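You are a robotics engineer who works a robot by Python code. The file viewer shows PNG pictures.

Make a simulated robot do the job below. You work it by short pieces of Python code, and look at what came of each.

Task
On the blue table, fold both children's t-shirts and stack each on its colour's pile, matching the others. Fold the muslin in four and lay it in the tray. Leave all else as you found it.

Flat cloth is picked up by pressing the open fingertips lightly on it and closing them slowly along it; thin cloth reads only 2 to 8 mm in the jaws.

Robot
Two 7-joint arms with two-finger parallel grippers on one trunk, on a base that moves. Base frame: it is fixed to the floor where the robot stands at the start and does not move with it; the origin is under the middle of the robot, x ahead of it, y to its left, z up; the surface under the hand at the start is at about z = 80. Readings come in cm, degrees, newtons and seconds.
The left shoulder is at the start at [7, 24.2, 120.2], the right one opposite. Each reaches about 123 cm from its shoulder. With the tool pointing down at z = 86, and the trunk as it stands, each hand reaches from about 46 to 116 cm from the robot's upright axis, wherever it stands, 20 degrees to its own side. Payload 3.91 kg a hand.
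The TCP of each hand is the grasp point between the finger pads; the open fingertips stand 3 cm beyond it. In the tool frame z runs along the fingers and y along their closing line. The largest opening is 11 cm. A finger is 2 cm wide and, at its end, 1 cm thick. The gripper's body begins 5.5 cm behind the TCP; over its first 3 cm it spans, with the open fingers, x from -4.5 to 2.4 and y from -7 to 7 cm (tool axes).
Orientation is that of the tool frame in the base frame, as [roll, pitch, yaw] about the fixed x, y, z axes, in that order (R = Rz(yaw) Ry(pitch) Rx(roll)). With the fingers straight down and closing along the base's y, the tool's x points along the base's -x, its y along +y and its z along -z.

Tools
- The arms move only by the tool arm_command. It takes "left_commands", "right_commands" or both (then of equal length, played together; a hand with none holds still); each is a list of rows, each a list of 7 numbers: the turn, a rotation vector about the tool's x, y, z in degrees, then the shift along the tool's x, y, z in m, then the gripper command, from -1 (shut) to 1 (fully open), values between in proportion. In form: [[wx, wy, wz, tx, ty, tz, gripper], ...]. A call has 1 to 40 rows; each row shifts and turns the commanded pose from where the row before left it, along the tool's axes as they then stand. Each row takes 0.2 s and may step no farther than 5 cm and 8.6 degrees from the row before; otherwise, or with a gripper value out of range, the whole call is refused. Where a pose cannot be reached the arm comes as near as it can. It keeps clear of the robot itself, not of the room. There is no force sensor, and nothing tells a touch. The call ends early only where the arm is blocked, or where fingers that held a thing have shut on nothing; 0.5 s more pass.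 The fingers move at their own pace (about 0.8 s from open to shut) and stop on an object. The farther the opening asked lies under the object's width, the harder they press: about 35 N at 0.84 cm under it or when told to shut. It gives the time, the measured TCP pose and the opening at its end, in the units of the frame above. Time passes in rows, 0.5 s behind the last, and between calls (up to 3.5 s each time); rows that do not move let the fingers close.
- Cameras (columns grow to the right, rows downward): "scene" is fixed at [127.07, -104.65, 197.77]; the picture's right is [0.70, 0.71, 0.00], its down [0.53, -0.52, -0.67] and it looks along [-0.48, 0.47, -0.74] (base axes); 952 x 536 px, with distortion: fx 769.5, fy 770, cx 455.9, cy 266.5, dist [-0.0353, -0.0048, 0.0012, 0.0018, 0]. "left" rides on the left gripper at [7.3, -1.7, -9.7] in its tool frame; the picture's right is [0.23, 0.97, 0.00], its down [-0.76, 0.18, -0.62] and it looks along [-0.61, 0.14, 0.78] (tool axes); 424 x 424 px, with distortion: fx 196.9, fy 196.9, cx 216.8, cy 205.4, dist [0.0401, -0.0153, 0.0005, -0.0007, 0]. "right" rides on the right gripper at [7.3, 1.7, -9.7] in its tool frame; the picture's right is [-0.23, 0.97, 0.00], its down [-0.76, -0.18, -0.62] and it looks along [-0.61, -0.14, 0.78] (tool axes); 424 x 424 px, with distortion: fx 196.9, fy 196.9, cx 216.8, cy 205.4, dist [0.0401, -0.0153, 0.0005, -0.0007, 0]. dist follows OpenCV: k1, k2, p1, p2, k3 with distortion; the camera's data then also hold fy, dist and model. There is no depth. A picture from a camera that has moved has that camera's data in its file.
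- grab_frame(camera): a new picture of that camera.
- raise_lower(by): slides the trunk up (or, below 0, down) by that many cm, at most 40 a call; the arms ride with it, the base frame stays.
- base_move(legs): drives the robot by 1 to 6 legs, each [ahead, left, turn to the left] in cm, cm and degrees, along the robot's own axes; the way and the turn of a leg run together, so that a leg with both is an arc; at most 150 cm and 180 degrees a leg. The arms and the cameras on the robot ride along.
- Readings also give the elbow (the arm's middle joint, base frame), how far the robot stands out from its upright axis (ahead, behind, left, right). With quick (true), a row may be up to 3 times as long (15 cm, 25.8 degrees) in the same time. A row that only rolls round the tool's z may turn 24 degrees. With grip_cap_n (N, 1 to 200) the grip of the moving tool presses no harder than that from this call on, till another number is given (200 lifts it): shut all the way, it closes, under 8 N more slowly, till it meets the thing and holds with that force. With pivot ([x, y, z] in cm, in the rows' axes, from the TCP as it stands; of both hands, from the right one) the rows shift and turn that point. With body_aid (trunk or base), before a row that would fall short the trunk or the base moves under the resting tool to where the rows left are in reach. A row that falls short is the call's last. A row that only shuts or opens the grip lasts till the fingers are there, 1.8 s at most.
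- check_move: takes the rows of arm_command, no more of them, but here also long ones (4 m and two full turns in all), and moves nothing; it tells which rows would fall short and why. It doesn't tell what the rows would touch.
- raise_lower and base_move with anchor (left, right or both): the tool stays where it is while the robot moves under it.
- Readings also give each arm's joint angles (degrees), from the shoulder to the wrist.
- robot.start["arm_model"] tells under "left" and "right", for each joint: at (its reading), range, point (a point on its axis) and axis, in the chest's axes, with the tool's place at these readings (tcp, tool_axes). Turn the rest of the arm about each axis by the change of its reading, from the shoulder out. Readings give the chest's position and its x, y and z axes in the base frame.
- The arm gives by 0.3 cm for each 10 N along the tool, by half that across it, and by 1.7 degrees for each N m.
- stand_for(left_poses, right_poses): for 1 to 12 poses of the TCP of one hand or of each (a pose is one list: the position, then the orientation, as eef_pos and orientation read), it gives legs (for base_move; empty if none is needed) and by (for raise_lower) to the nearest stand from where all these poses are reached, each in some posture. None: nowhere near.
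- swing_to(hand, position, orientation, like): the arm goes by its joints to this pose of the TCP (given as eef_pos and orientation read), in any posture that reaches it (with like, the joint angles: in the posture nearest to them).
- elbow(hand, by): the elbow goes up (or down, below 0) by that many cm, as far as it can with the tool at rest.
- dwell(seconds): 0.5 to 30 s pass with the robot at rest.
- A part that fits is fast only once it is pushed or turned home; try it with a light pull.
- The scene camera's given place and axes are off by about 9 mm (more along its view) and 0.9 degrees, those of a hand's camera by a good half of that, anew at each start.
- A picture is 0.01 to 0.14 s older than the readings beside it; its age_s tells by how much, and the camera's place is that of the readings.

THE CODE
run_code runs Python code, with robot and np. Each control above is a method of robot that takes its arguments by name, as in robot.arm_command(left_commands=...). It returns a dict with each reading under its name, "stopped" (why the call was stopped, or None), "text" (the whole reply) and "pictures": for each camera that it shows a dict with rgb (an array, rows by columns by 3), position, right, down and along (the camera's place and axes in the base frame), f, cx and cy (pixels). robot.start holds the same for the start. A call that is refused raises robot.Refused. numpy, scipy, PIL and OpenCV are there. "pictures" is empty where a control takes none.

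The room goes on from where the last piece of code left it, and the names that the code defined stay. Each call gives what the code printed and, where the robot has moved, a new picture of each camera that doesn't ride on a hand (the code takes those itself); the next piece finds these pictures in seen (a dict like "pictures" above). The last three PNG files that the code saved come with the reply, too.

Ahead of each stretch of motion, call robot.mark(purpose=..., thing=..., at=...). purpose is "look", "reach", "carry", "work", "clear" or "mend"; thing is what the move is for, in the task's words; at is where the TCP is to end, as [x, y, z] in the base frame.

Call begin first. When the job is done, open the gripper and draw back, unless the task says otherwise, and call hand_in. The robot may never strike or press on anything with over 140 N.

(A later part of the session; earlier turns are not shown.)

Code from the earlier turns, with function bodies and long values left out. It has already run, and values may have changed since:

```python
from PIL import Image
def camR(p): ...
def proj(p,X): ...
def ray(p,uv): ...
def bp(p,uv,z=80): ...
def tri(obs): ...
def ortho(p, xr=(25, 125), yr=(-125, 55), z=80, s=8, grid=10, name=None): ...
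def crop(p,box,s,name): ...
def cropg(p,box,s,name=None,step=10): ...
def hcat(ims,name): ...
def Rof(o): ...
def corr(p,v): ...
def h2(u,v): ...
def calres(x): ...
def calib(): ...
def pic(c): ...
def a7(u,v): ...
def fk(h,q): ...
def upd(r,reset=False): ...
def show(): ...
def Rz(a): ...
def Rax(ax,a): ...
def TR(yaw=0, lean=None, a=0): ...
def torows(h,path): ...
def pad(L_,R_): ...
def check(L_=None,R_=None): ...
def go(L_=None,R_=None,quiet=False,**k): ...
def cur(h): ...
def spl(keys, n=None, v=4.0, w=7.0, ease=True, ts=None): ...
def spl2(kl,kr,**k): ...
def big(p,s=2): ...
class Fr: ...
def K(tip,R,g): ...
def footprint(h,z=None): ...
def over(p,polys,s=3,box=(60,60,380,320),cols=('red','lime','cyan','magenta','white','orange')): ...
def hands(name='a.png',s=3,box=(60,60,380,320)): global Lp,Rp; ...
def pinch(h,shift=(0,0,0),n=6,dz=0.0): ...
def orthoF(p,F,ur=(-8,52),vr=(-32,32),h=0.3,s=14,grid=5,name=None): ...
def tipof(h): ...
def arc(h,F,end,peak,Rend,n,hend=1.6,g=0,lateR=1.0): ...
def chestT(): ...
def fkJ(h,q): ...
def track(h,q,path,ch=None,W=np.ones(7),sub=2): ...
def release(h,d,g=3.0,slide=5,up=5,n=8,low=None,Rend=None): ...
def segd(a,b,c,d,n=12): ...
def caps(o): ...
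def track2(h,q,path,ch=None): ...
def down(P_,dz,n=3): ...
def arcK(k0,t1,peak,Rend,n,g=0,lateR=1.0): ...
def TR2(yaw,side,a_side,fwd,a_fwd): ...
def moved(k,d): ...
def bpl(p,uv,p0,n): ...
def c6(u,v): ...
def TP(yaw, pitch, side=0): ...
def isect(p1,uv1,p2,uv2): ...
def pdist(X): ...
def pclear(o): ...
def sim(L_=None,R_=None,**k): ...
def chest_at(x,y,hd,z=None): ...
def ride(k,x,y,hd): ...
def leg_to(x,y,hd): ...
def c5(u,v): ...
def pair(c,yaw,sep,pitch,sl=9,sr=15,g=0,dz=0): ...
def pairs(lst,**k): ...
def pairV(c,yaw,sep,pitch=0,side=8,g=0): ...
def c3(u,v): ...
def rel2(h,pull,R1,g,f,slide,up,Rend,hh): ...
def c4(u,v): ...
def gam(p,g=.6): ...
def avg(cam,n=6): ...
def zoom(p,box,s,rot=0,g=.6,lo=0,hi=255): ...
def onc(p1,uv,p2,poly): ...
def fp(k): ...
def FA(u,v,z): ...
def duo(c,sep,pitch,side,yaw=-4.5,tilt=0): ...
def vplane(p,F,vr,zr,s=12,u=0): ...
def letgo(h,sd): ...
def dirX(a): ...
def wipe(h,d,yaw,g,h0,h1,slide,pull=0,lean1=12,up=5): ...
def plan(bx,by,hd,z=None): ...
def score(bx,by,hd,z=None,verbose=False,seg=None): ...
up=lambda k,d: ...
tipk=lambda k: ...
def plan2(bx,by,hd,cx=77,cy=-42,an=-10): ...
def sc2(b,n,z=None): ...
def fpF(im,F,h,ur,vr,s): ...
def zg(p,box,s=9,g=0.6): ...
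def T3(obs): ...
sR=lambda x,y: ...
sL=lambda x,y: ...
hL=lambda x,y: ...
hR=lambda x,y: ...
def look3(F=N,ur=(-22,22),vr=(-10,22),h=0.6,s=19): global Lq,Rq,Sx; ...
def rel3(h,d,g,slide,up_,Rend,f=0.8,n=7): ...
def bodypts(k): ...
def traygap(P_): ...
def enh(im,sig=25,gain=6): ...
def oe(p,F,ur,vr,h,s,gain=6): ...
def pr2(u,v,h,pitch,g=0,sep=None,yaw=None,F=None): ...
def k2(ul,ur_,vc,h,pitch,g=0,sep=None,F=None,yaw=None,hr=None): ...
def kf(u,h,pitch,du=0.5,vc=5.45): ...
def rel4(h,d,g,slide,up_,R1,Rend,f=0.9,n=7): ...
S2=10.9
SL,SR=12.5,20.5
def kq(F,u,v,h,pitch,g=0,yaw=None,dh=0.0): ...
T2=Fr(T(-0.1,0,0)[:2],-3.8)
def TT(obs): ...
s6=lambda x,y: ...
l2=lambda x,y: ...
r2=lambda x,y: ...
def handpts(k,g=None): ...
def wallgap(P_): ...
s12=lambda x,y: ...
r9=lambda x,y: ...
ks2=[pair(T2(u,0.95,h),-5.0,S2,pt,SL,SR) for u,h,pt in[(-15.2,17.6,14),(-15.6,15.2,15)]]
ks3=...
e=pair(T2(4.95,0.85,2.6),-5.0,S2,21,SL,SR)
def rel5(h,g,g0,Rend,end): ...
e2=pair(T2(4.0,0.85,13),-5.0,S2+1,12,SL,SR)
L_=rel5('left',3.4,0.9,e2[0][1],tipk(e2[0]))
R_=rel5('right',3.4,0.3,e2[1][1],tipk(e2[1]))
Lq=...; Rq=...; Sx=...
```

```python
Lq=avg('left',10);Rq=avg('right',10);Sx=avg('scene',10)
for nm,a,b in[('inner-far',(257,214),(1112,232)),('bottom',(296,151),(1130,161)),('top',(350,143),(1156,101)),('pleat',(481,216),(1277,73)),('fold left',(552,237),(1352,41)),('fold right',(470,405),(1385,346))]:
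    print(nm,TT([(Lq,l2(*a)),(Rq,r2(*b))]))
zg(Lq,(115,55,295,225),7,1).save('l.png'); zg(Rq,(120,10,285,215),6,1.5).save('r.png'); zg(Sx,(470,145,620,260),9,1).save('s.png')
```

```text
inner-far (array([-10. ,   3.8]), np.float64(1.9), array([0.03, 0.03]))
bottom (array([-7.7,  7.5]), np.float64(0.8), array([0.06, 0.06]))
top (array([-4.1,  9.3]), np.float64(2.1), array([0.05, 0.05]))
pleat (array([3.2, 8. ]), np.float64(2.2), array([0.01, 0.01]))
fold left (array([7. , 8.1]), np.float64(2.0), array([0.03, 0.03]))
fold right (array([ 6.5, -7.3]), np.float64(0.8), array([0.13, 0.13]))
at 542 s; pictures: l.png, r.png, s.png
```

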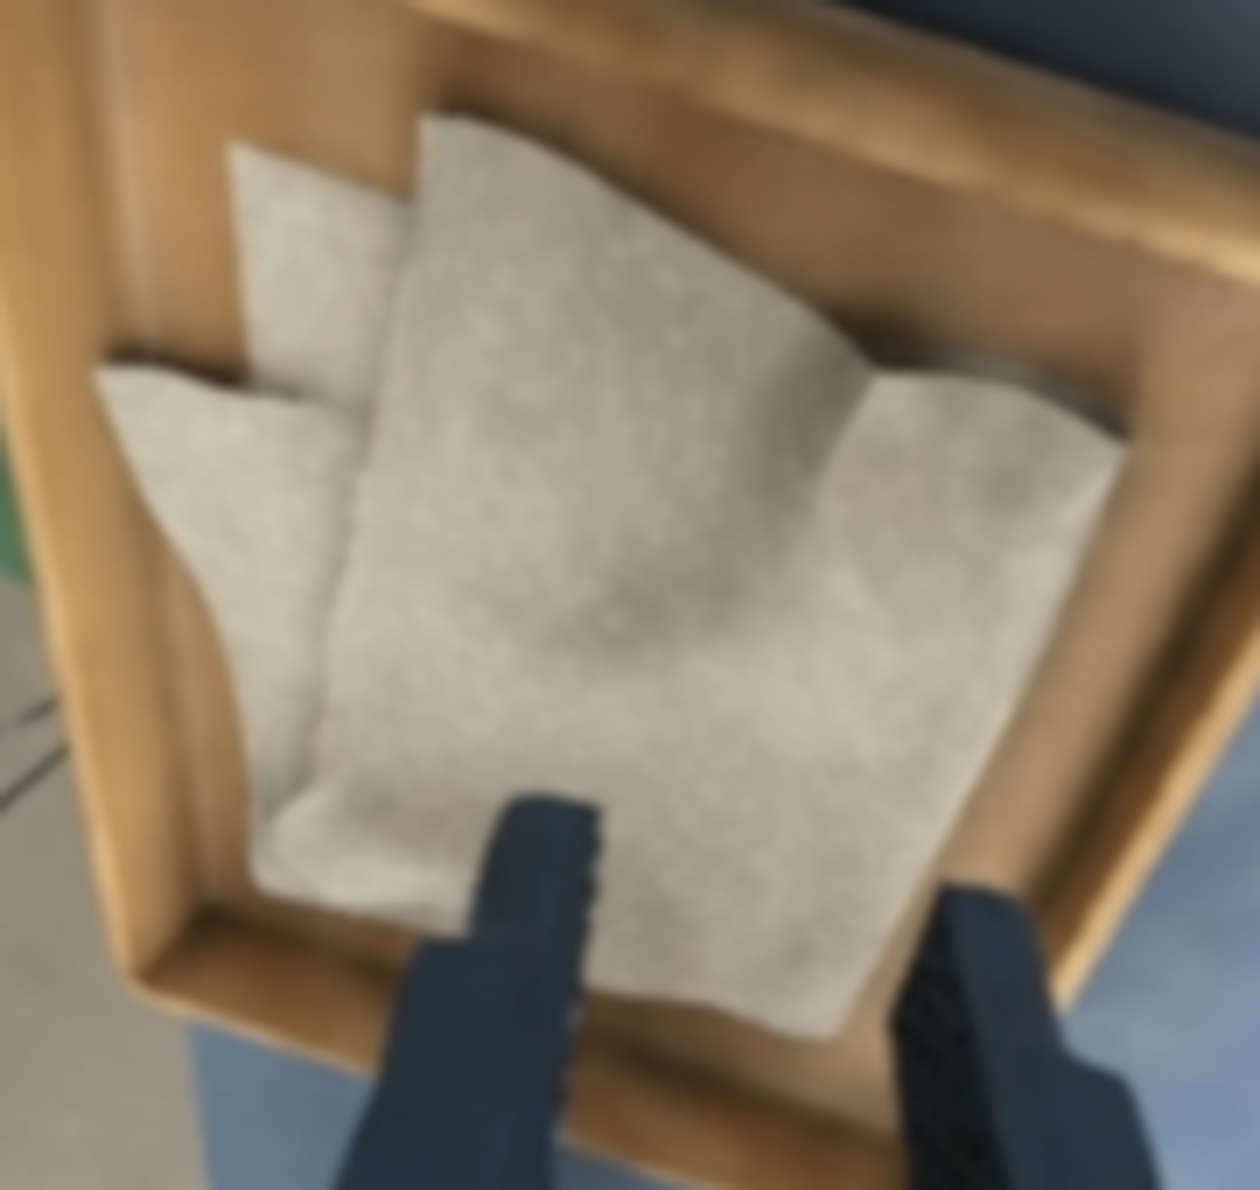

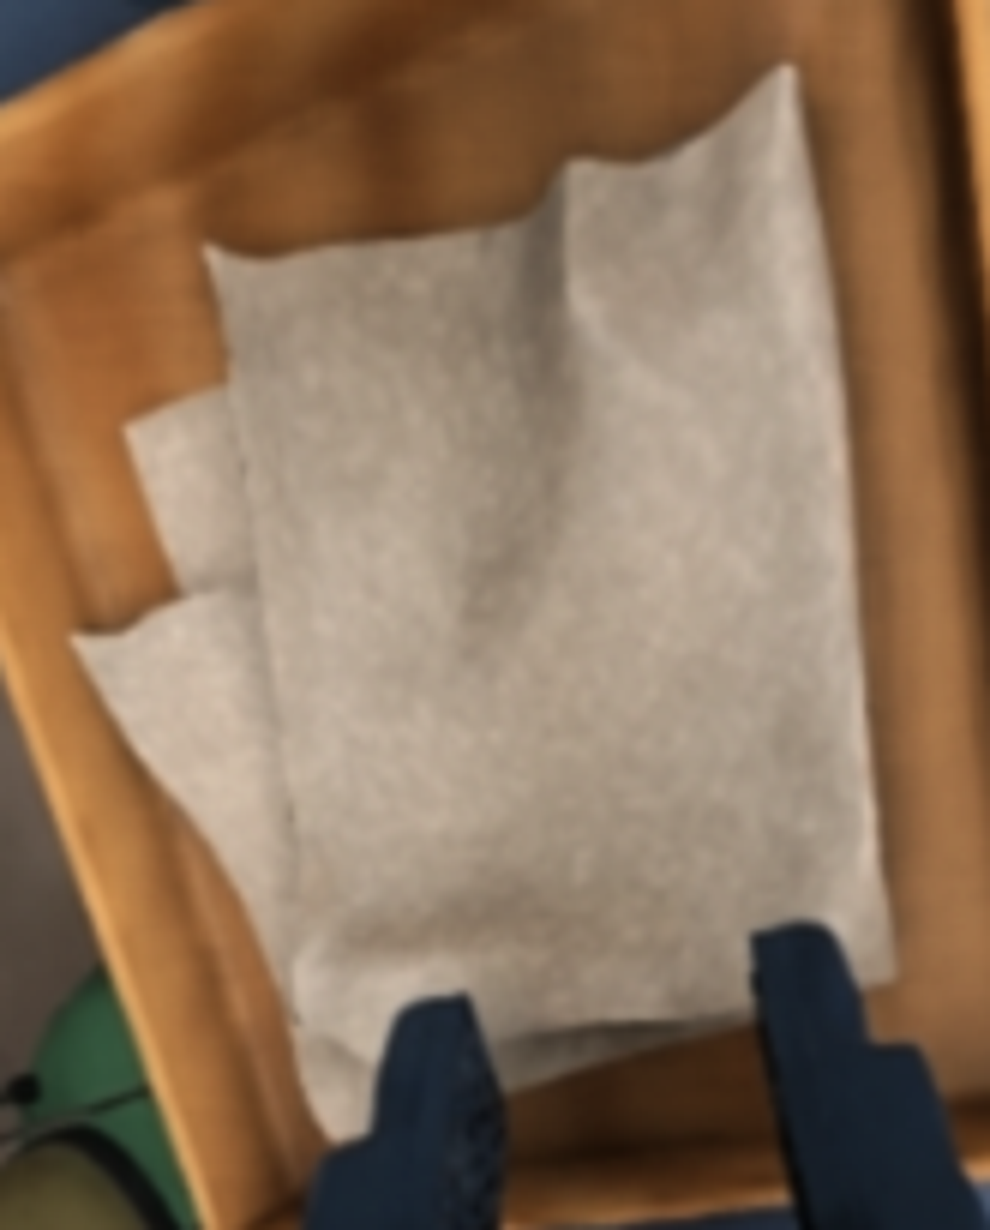

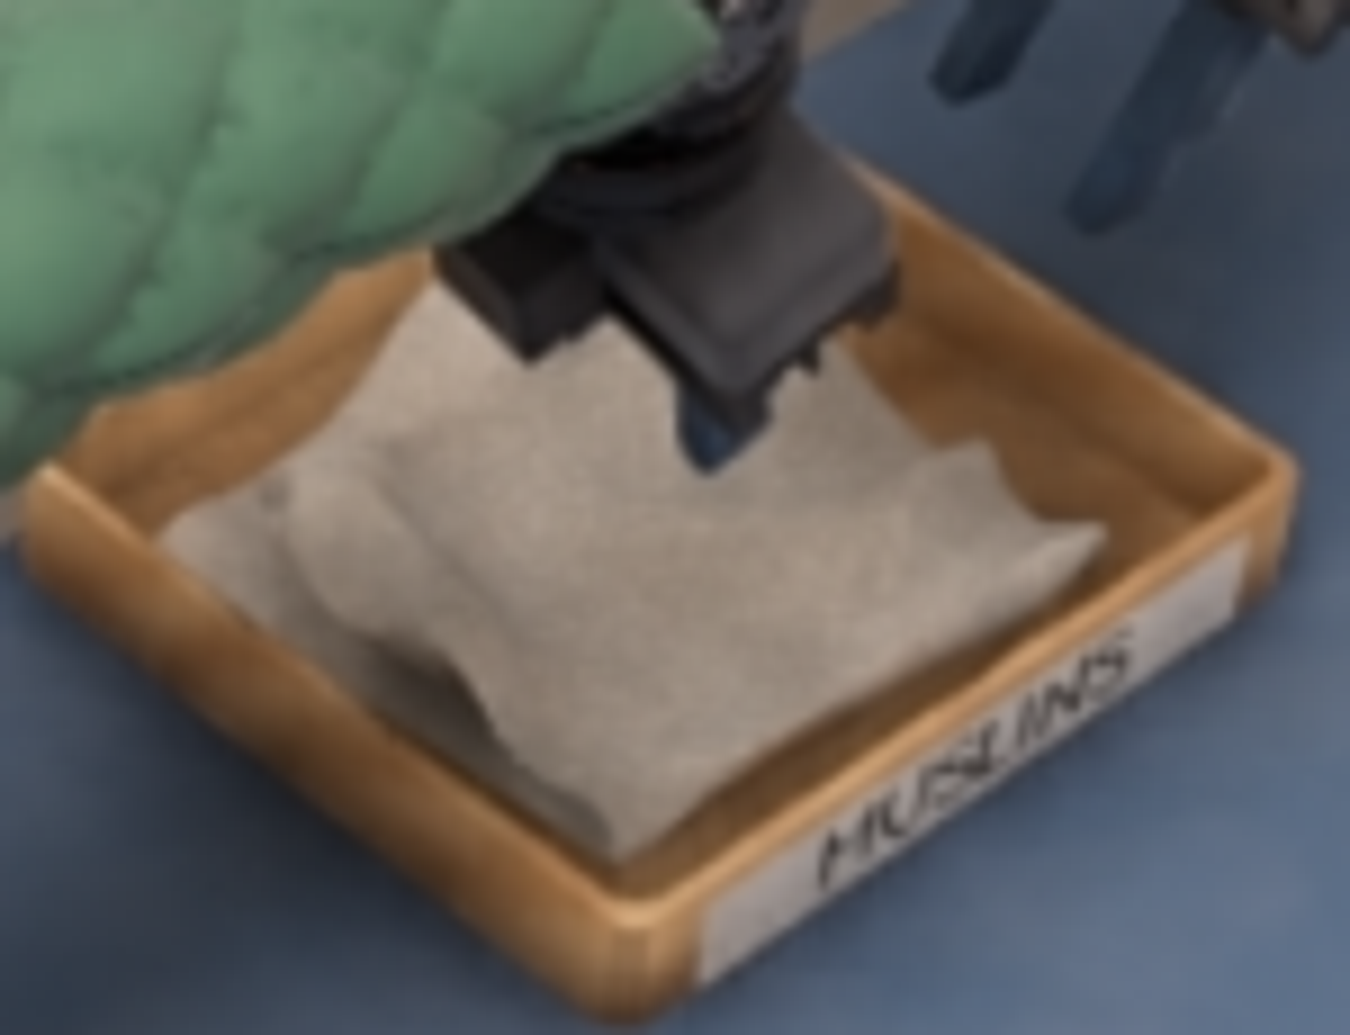

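```python
def spread_k(far,near,h,pitch=0):
    # far, near: centres of the two fingertips in the tray frame
    a=T2(*far,h); b=T2(*near,h); d=a-b; g=np.linalg.norm(d)-1.0
    return K((a+b)/2,TP(np.degrees(np.arctan2(d[1],d[0])),pitch,0),g)
k0=spread_k((5.2,6.8),(-1.0,7.0),0.97)
L_=spl([cur('left'),up(k0,4.5),k0],n=9)
kr=K(T2(2,-15,15),TP(-5,8,-20),3.4)
R_=spl([cur('right'),kr],n=7); R_=R_+[R_[-1]]*2
sim(L_,R_); print(wallgap(L_))
robot.mark(purpose="mend",thing="smooth the muslin's top ply in the tray",at=[float(x) for x in k0[0]])
go(L_,R_)
Lq=avg('left',3);Rq=avg('right',3)
hcat([Image.fromarray(Lq['rgb']).resize((848,848),Image.BICUBIC),Image.fromarray(Rq['rgb']).resize((848,848),Image.BICUBIC)],'h.png')
```

```text
min clearance 4.8 (parts 2,4) at row 0
L elbow min z 118.1 at [ 28.65  37.22 118.07] end [ 28.65  37.22 118.07] miss 0.0 
   qmin [  89.   49. -108.  108.   81.  -82.  -48.] qmax [  93.   50. -101.  116.  105.  -73.  -39.] qend [  89.   49. -108.  115.   81.  -73.  -39.]
R elbow min z 122.8 at [ 59.72 -70.33 122.77] end [ 56.18 -79.17 124.77] miss 0.0 
   qmin [  93.   31. -104.  112.  -84.   58.    5.] qmax [  97.   41. -102.  122.  -81.   59.    6.] qend [  97.   41. -104.  122.  -84.   59.    6.]
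pillar clearance 16.0 at row 0
(np.float64(2.9), 8)
left [57.93, -0.46, 83.83] [-179.7, 0.2, 84.5] err [-0.02 -0.01 -0.14] [-0.17  0.32  0.15] gap 5.22 
   q [90.1, 49.7, -109.1, 116.2, 81.2, -72.8, -38.6] elb [27.9, 37.1, 118.7]
right [56.65, -23.35, 97.69] [-171.6, -19.9, 82.2] err [-0.05 -0.   -0.1 ] [ 0.09 -0.11  0.06] gap 3.34 
   q [97.8, 40.6, -103.5, 123.1, -84.7, 58.6, 7.2] elb [56.1, -79.6, 124.9]
t 544.5 base [-4.01, -33.6, 11.1] chest [-2.76, -33.17, 119.8] stopped None
at 545 s; pictures: scene, h.png
```

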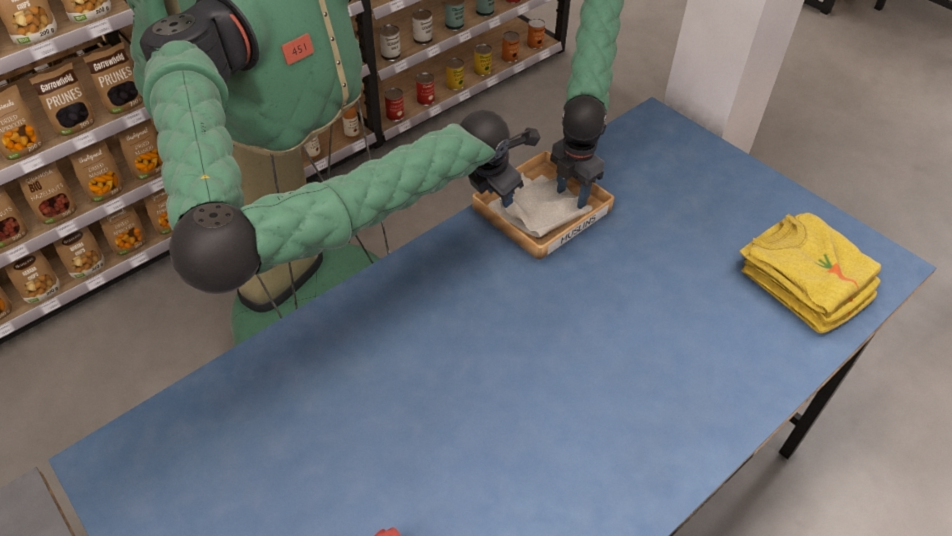

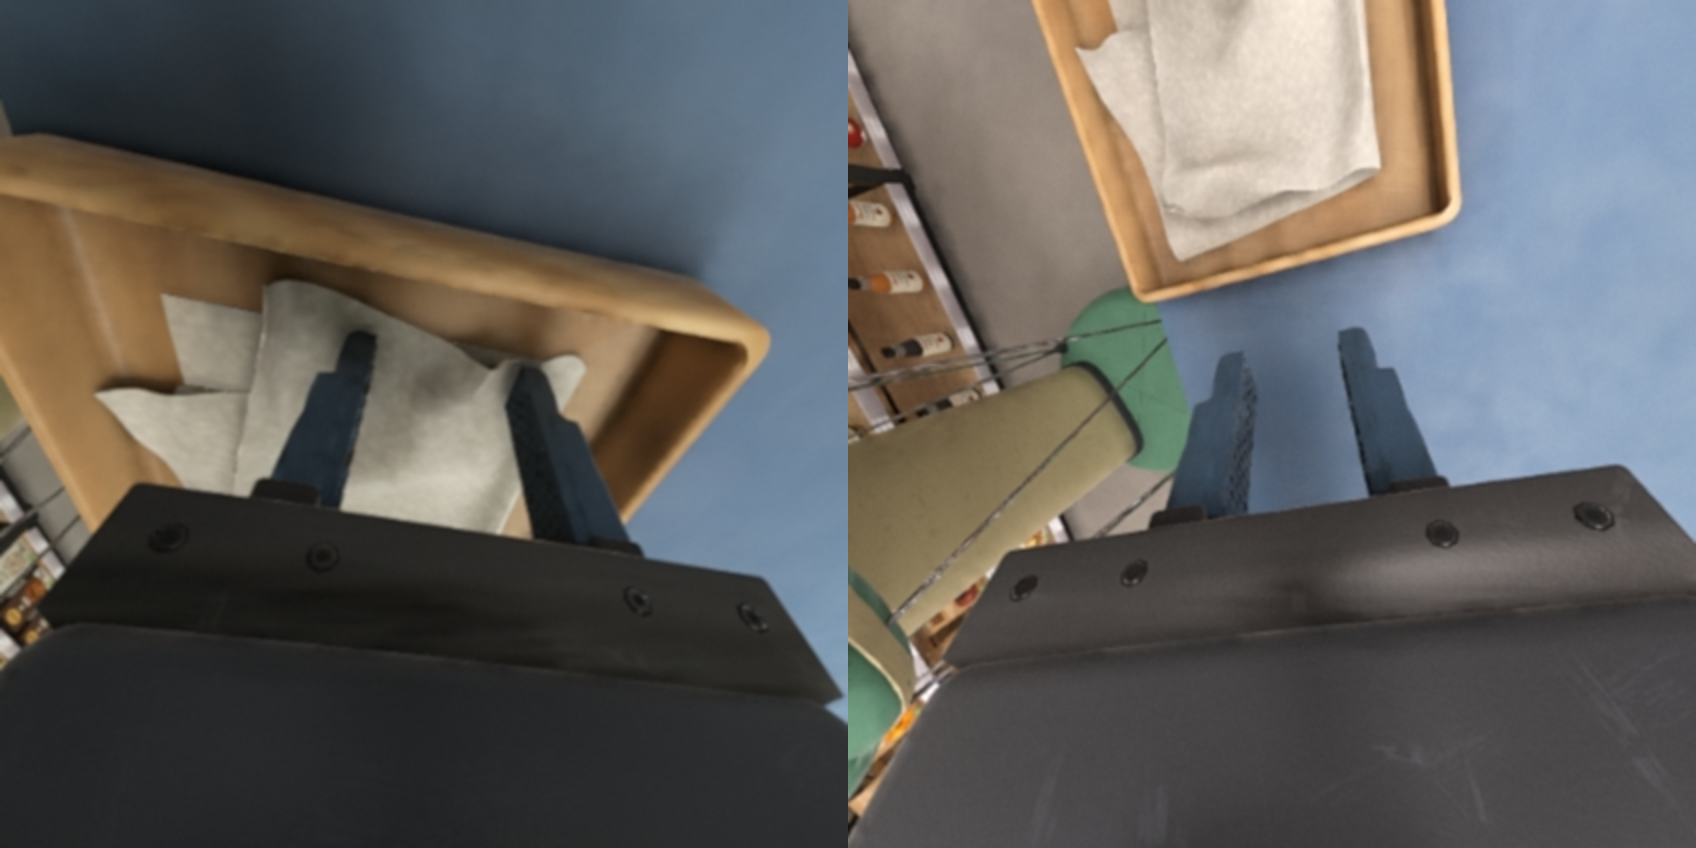

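```python
k1=spread_k((5.2,6.8),(-1.0,7.0),0.67)
go([k1,k1],None)
Lq=avg('left',3); zg(Lq,(30,110,330,280),5,1).save('l.png')
```

```text
left [57.93, -0.46, 83.79] [-179.8, 0.2, 84.6] err [-0.02 -0.01  0.12] [-0.18  0.22  0.25] gap 5.22 
   q [90.0, 49.7, -109.1, 116.1, 81.1, -72.7, -38.6] elb [27.9, 37.1, 118.7]
right [56.63, -23.35, 97.71] [-171.6, -20.0, 82.2] err [-0.07 -0.   -0.08] [ 0.19 -0.13  0.06] gap 3.34 
   q [97.7, 40.6, -103.5, 123.1, -84.7, 58.6, 7.2] elb [56.2, -79.6, 124.9]
t 545.0 base [-4.01, -33.6, 11.1] chest [-2.81, -33.19, 119.81] stopped None
at 545 s; pictures: scene, l.png
```

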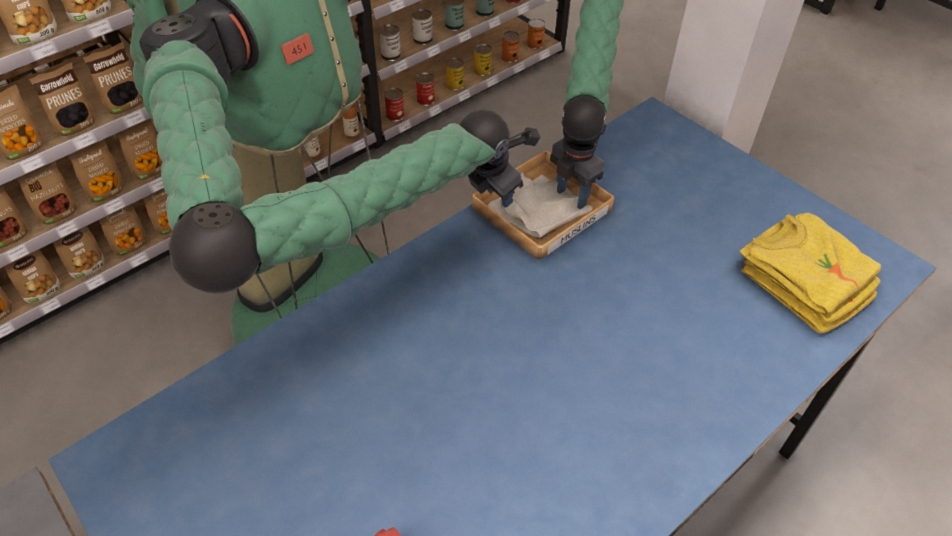

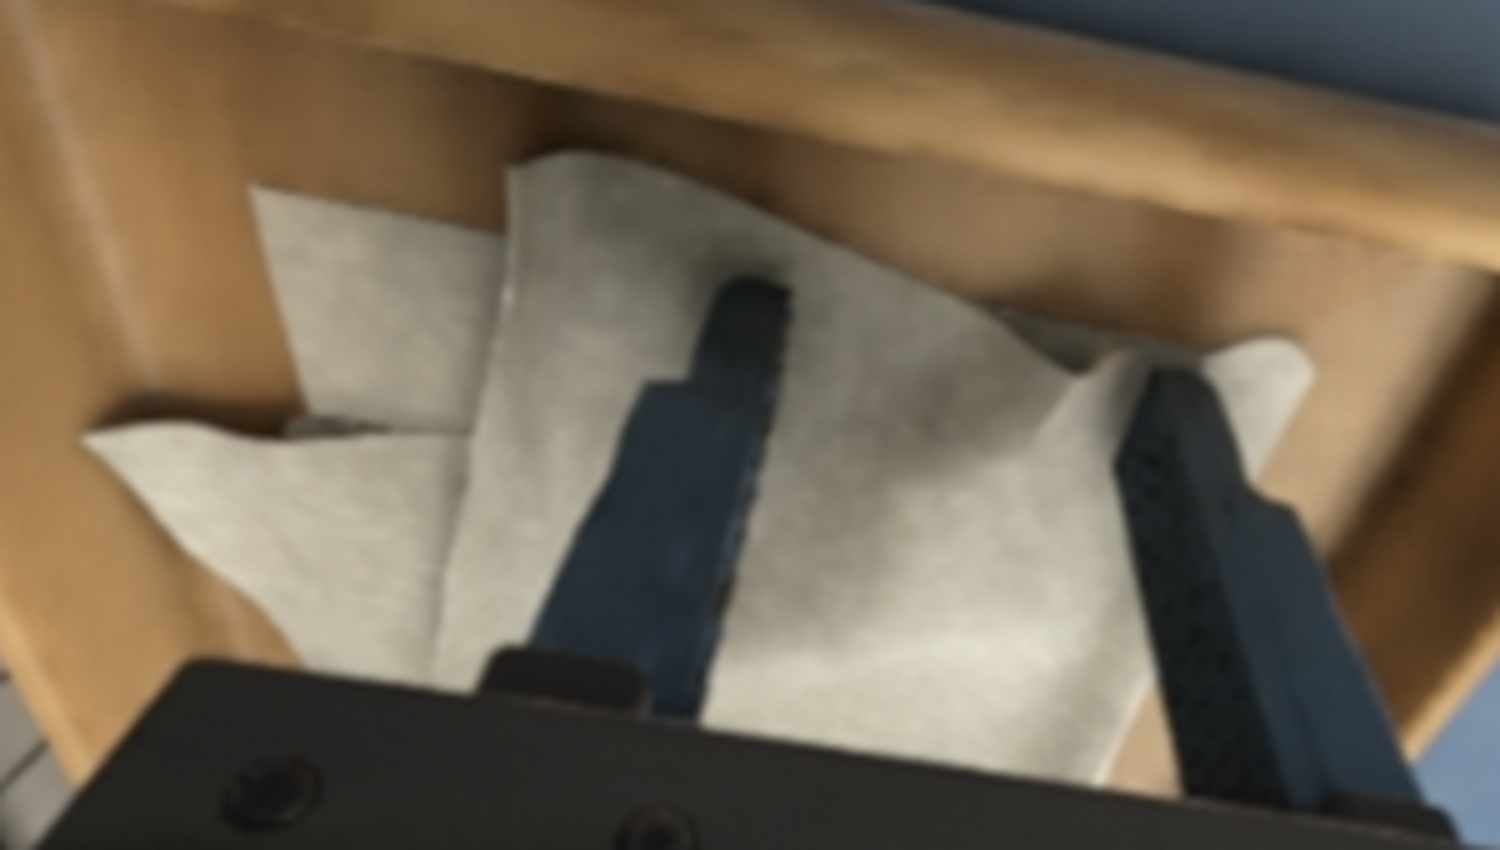

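```python
L_=[spread_k((5.2,6.8),(-1.0-2.1*f,7.0-1.1*f),0.72) for f in(0.25,0.5,0.75,1.0)]
go(L_,None)
Lq=avg('left',4);Rq=avg('right',4); zg(Lq,(30,110,330,280),5,1).save('l.png')
hcat([orthoF(p,T2,(-13,12),(-12,12),1.0,30,grid=2) for p in(Lq,Rq)],'o.png')
```

```text
left [56.93, -0.89, 83.79] [-179.9, 0.0, 92.4] err [0.06 0.04 0.07] [-0.    0.1   0.01] gap 7.39 
   q [89.5, 50.1, -108.6, 117.6, 80.2, -73.3, -29.5] elb [27.6, 37.3, 118.3]
right [56.67, -23.34, 97.68] [-171.6, -19.9, 82.2] err [-0.03  0.01 -0.11] [ 0.09 -0.11  0.06] gap 3.34 
   q [97.7, 40.6, -103.5, 123.1, -84.7, 58.6, 7.1] elb [56.2, -79.6, 124.9]
t 546.3 base [-4.01, -33.6, 11.1] chest [-2.77, -33.18, 119.8] stopped None
at 546 s; pictures: scene, l.png, o.png
```

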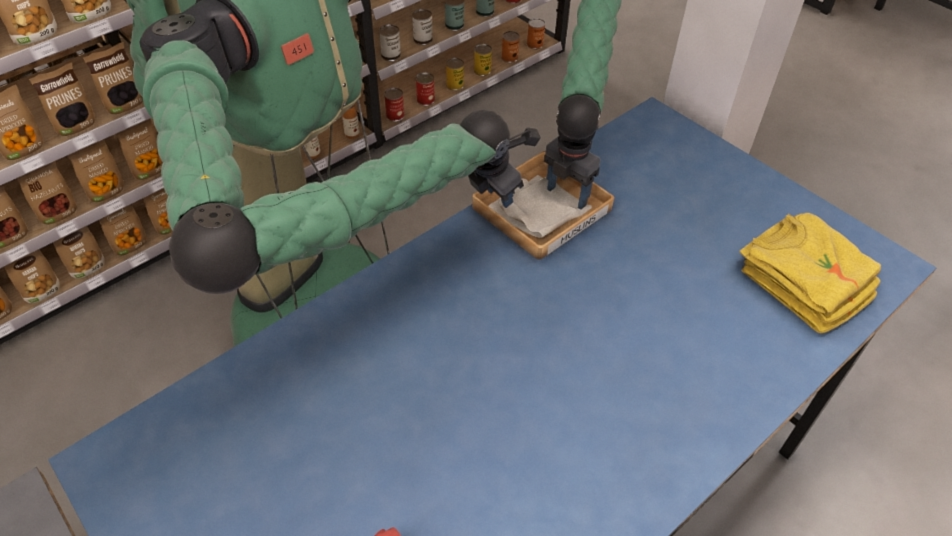

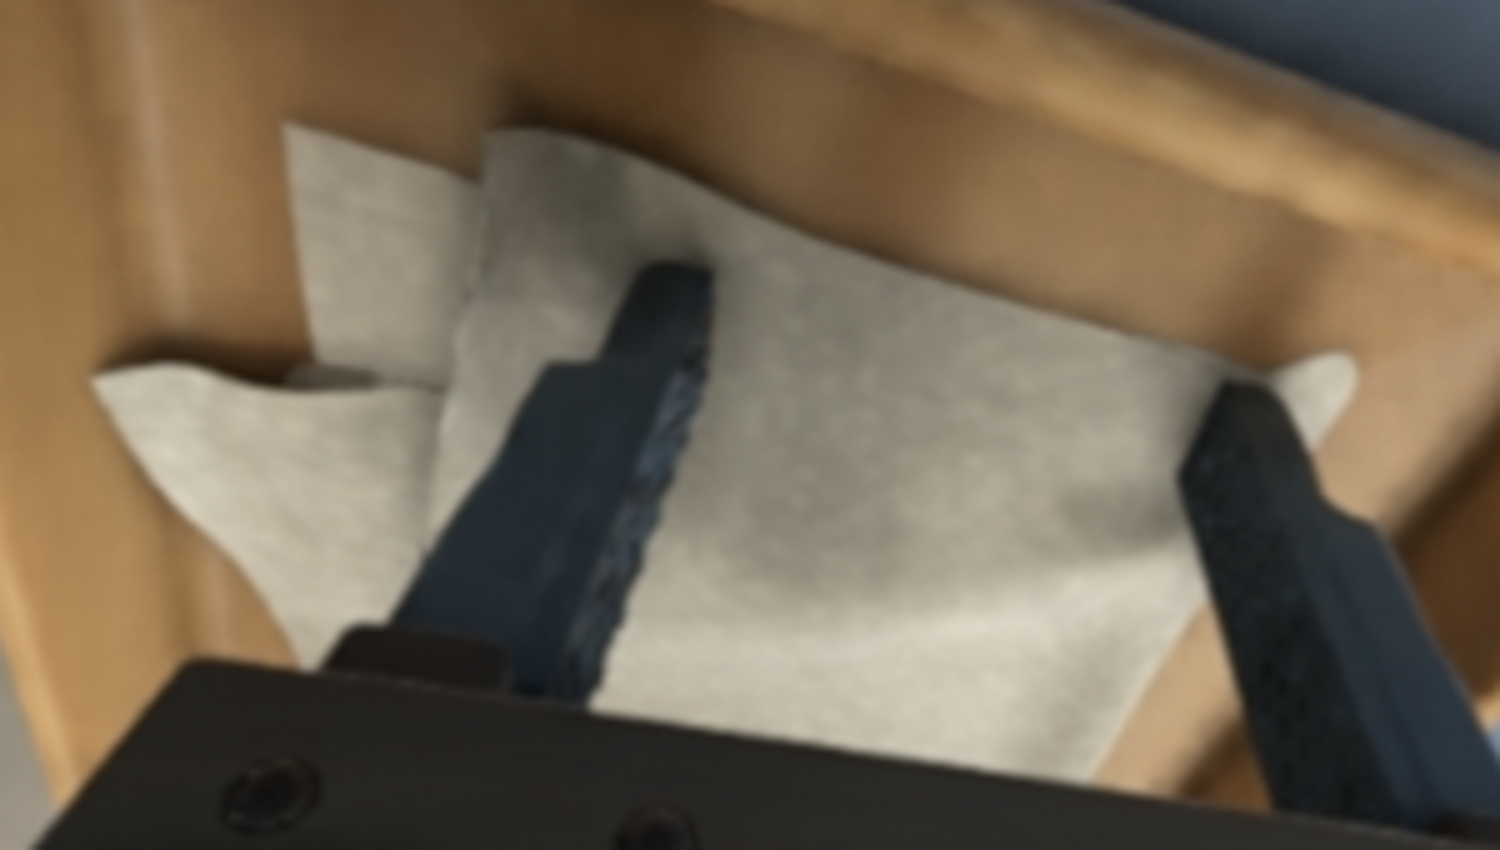

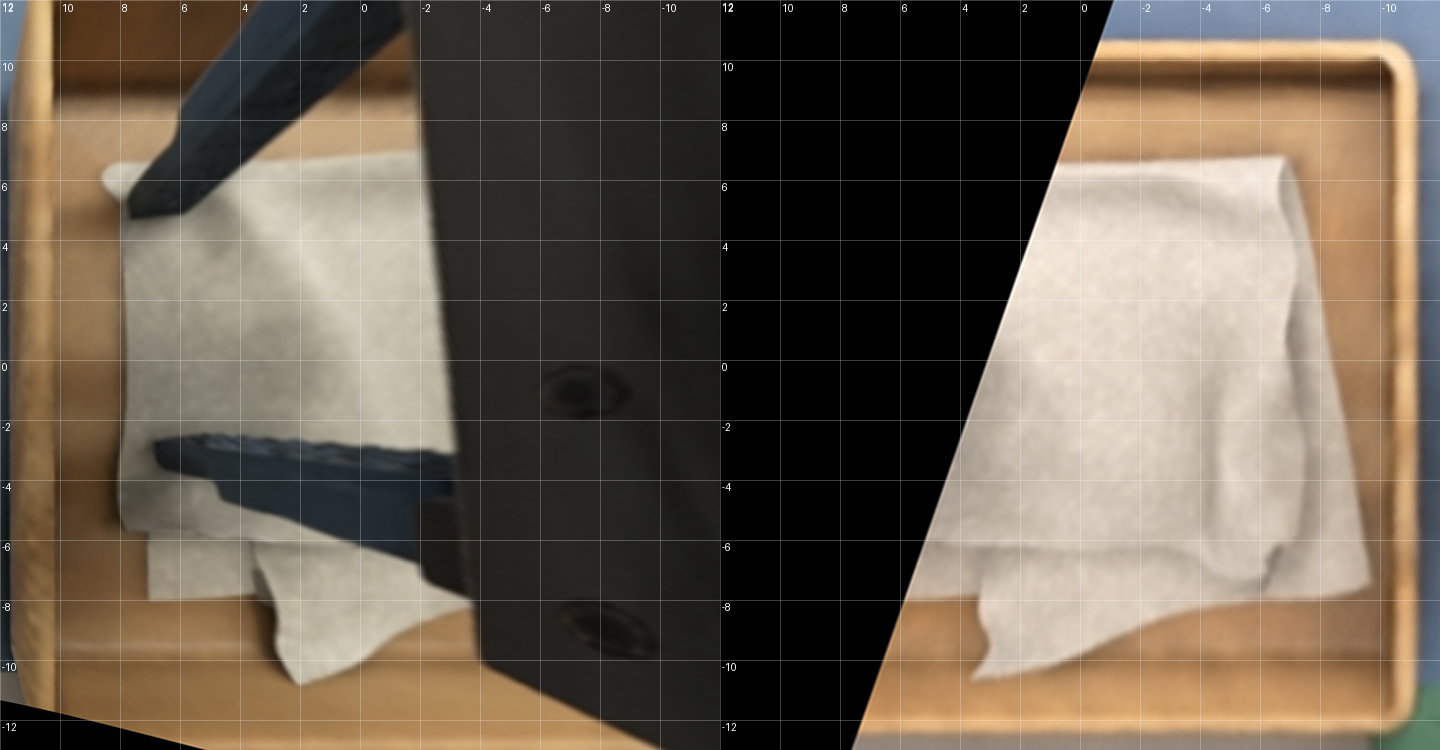

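```python
yI=T2.a+90
kI=K(T2(-7.6,2.5,4.6),TP(yI,2.5,0),2.8)
k_up=up(cur('left'),3.2)
L_=spl([cur('left'),k_up,K(T2(-4,4,6),TP(yI-35,1,0),4),kI],v=3,w=7.2); print(len(L_),wallgap(L_)); sim(L_,None); check(L_,None)
robot.mark(purpose="mend",thing="square up the muslin's inner corners",at=[float(x) for x in T2(-7.6,2.5,3.9)])
go(L_,None)
Lq=avg('left',6);Rq=avg('right',6);Sx=avg('scene',4)
hcat([Image.fromarray(Lq['rgb']).resize((848,848),Image.BICUBIC),Image.fromarray(Rq['rgb']).resize((848,848),Image.BICUBIC)],'h.png')
ur,vr,s=(-13,9),(-11,12),28
hcat([fpF(orthoF(p,T2,ur,vr,1.0,s,grid=1),T2,'left',ur,vr,s) for p in(Sx,Lq,Rq)],'o.png')
```

```text
16 (np.float64(1.3), 15)
min clearance 9.9 (parts 1,4) at row 7
L elbow min z 117.5 at [ 24.51  39.56 117.51] end [ 24.51  39.56 117.51] miss 0.0 
   qmin [  88.   49. -108.  116.   80.  -77.  -30.] qmax [  91.   54. -105.  129.   83.  -73.   61.] qend [  88.   54. -105.  129.   80.  -76.   61.]
R elbow min z 124.7 at [ 56.11 -79.18 124.66] end [ 56.11 -79.18 124.66] miss 0.0 
   qmin [  97.   41. -104.  122.  -84.   59.    6.] qmax [  97.   41. -104.  122.  -84.   59.    6.] qend [  97.   41. -104.  122.  -84.   59.    6.]
pillar clearance 17.0 at row 0
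left 16 rows; max step 0.018 7.0
every row is in reach
left [47.94, -4.01, 87.46] [-177.6, 0.0, 176.0] err [-0.05  0.05 -0.14] [ 0.1  -0.01 -0.2 ] gap 2.98 
   q [89.2, 54.7, -105.5, 130.4, 79.7, -75.9, 61.8] elb [23.9, 39.5, 118.0]
right [56.69, -23.29, 97.68] [-171.6, -19.9, 82.2] err [-0.01  0.06 -0.11] [ 0.09 -0.11  0.06] gap 3.34 
   q [97.9, 40.6, -103.3, 123.0, -84.3, 58.8, 7.1] elb [56.1, -79.6, 124.7]
t 550.0 base [-4.01, -33.6, 11.1] chest [-2.81, -33.16, 119.45] stopped None
at 550 s; pictures: scene, h.png, o.png
```

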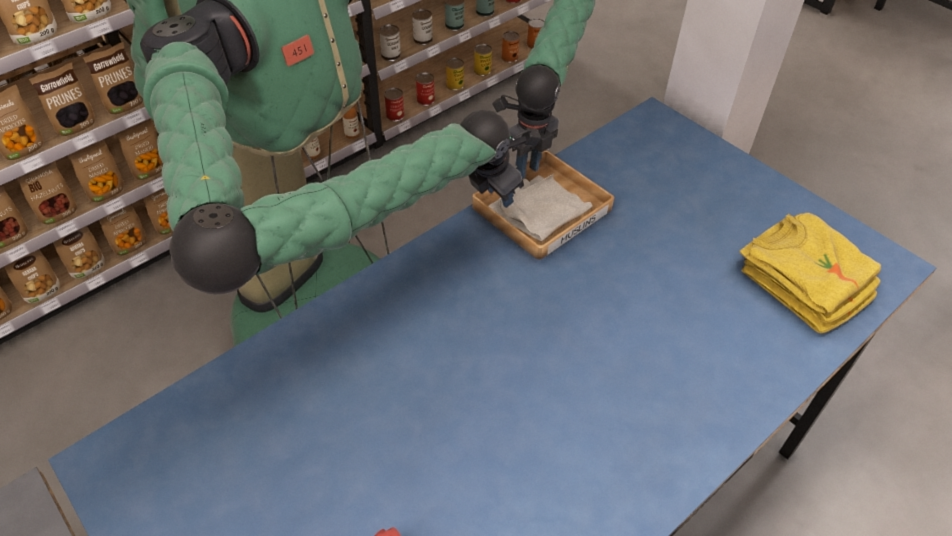

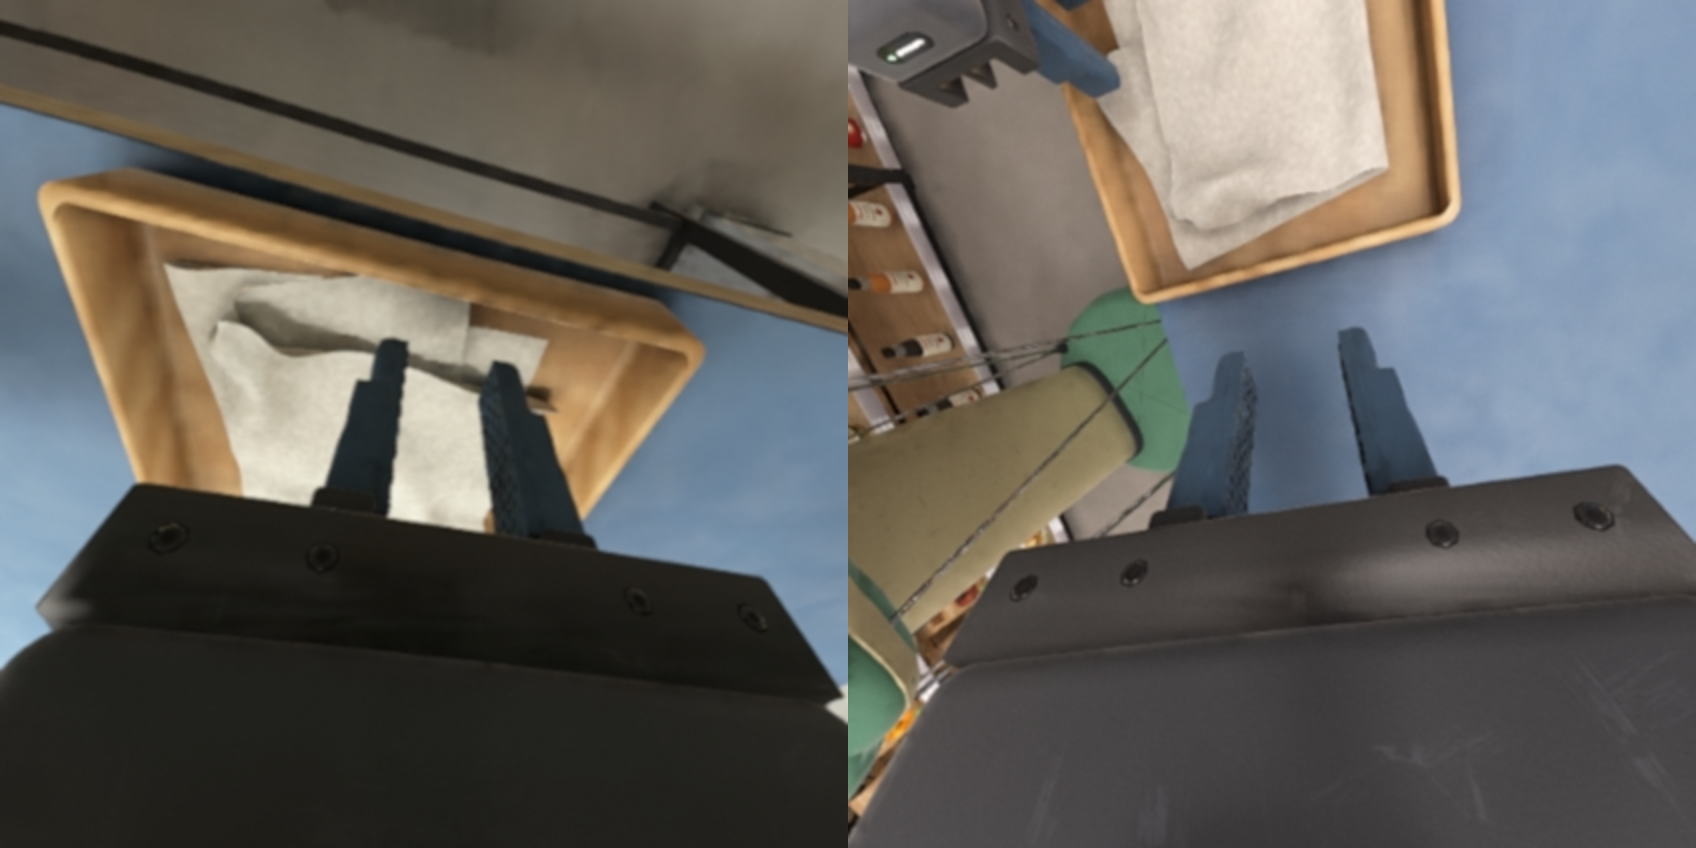

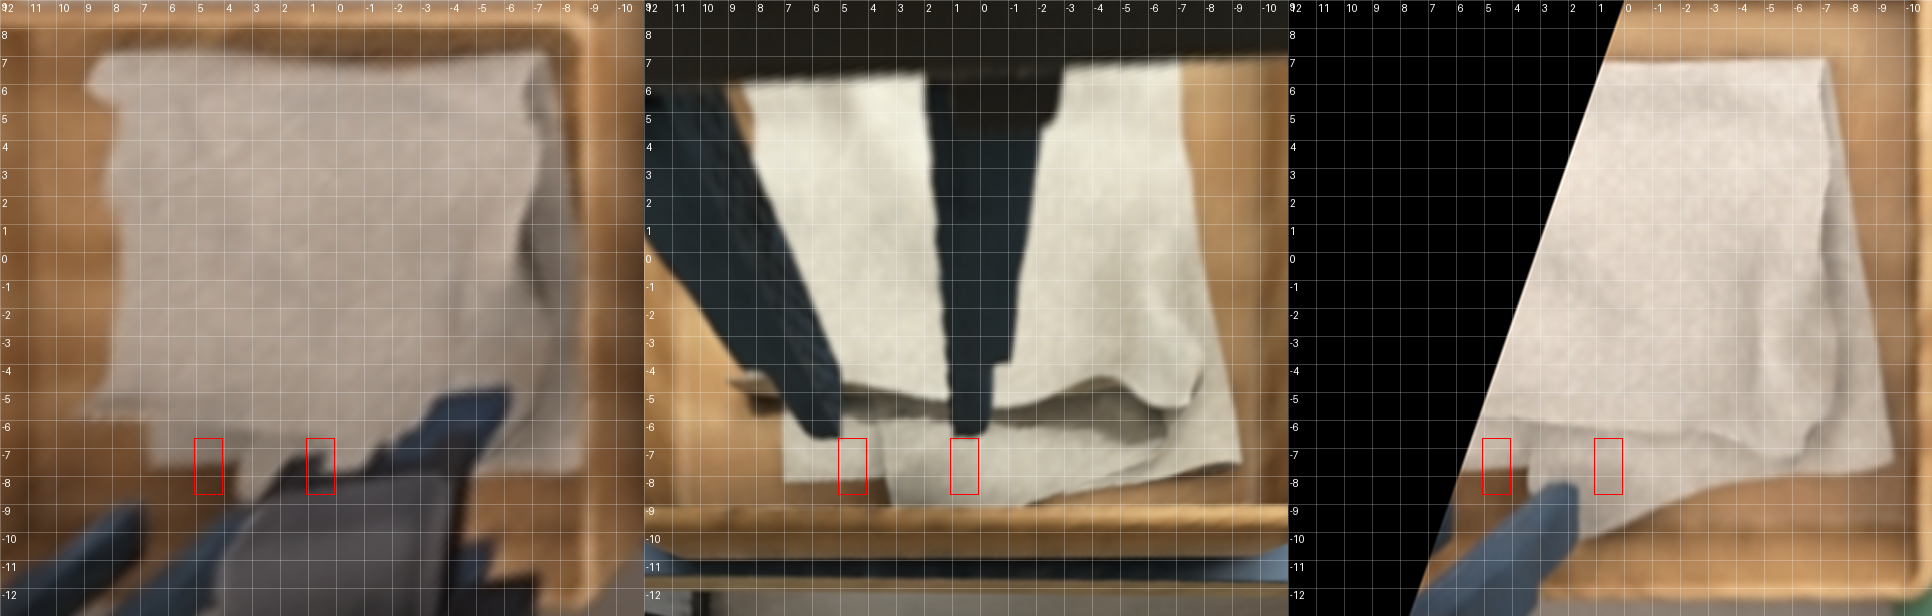

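```python
k1=K(T2(-7.6,2.4,0.88),TP(yI,2.5,0),2.8)
L_=spl([cur('left'),k1],n=5); print(wallgap(L_)); go(L_,None)
go(pinch('left',-1.25*T2.v,n=4),None)
Lq=avg('left',5);Rq=avg('right',5);Sx=avg('scene',4)
hcat([zg(Lq,(130,100,310,250),5,1),zg(Rq,(80,0,230,125),6,1.3)],'z.png')
```

```text
(np.float64(1.2), 4)
left [47.99, -4.1, 83.82] [-177.5, 0.0, 176.0] err [ 0.01  0.06 -0.06] [-0.   0.  -0.2] gap 2.98 
   q [86.4, 53.8, -107.3, 128.9, 76.0, -73.5, 62.1] elb [24.5, 39.1, 116.6]
right [56.69, -23.29, 97.67] [-171.6, -19.9, 82.2] err [-0.01  0.06 -0.12] [ 0.09 -0.11  0.06] gap 3.34 
   q [97.7, 40.6, -103.5, 123.0, -84.7, 58.6, 7.1] elb [56.19, -79.6, 124.9]
t 551.3 base [-4.01, -33.6, 11.1] chest [-2.8, -33.16, 119.82] stopped None
left [47.88, -5.32, 83.95] [-177.4, -0.1, 176.0] err [-0.02  0.09  0.07] [-0.09  0.11 -0.2 ] gap 0.53 
   q [86.1, 52.7, -106.9, 129.1, 75.9, -73.8, 63.5] elb [25.4, 38.5, 116.4]
right [56.68, -23.3, 97.66] [-171.6, -19.9, 82.2] err [-0.02  0.05 -0.13] [ 0.09 -0.11  0.06] gap 3.34 
   q [97.7, 40.6, -103.5, 123.0, -84.7, 58.6, 7.1] elb [56.2, -79.5, 124.8]
t 552.8 base [-4.01, -33.6, 11.1] chest [-2.84, -33.18, 119.82] stopped None
at 553 s; pictures: scene, z.png
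```

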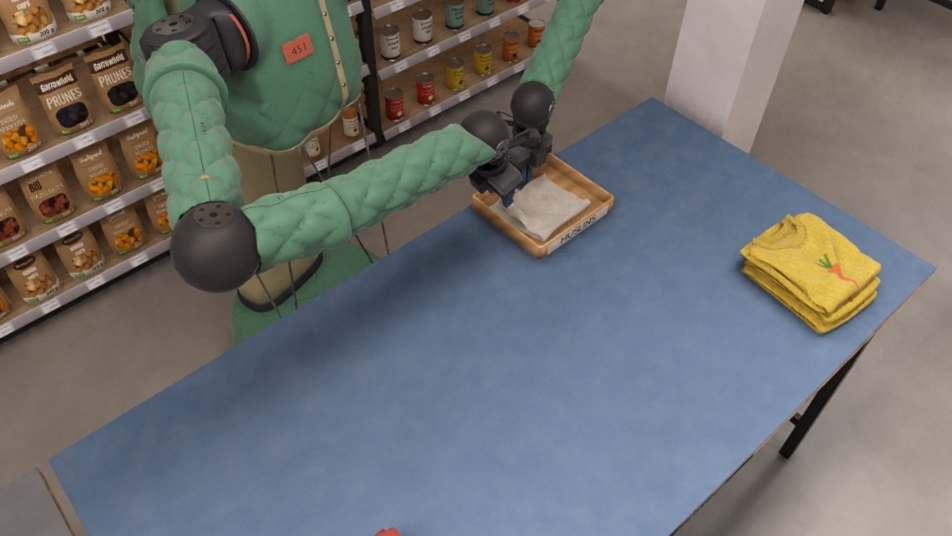

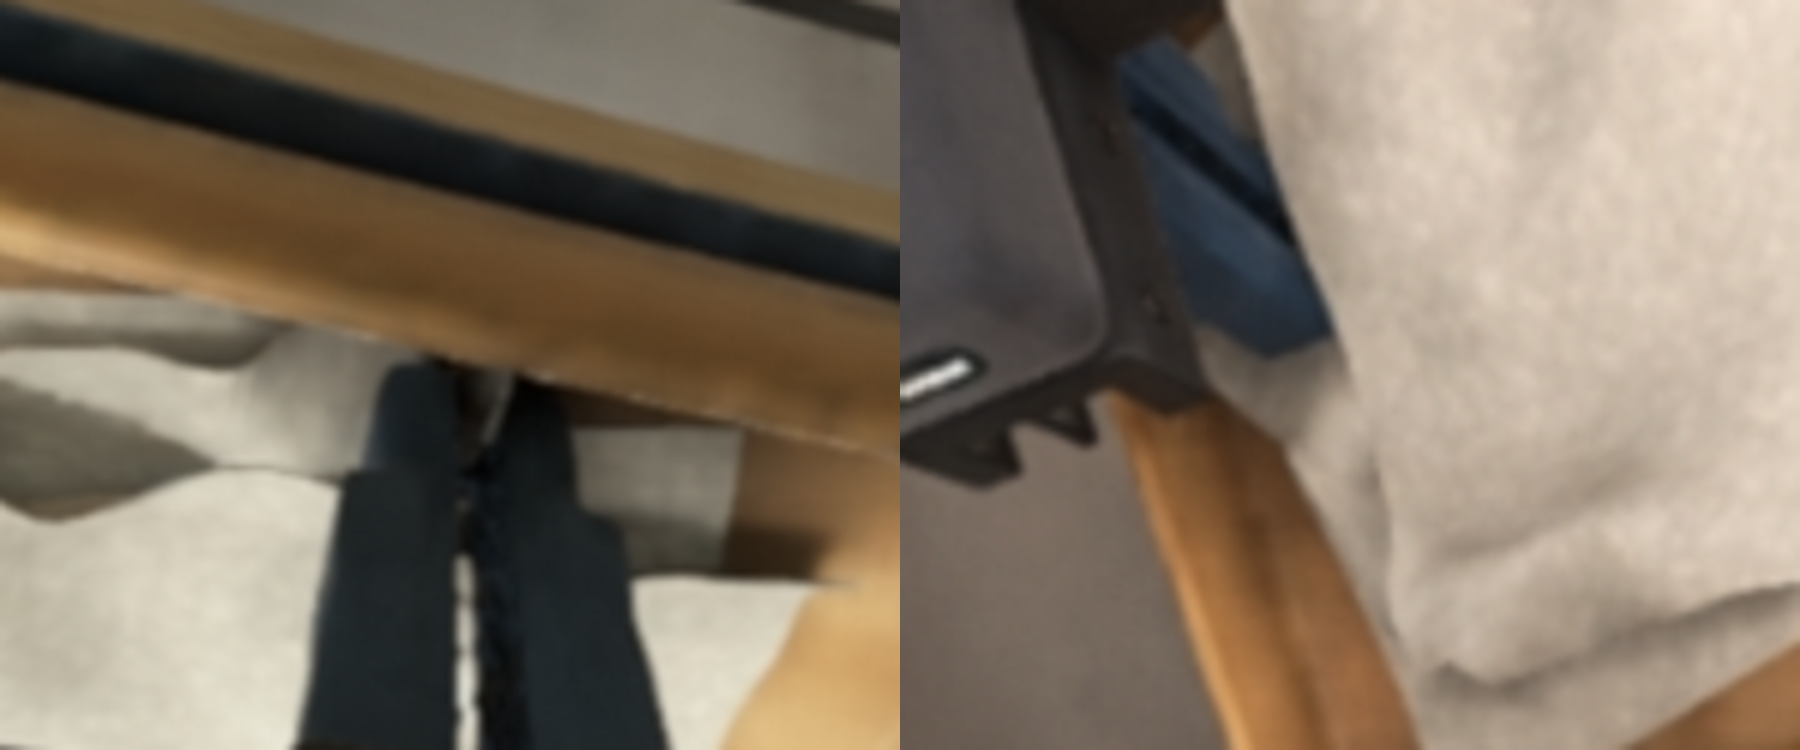

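```python
def view3(h=1.0):
    global Lq,Rq,Sx
    Lq=avg('left',5);Rq=avg('right',5);Sx=avg('scene',5)
    ur,vr,s=(-13,9),(-11,12),28
    hcat([orthoF(p,T2,ur,vr,h,s,grid=2) for p in(Sx,Lq,Rq)],'o.png')
view3(0.8)
zg(Lq,(100,120,340,270),7,0.8).save('l.png')
```

```text
at 553 s; pictures: o.png, l.png
```

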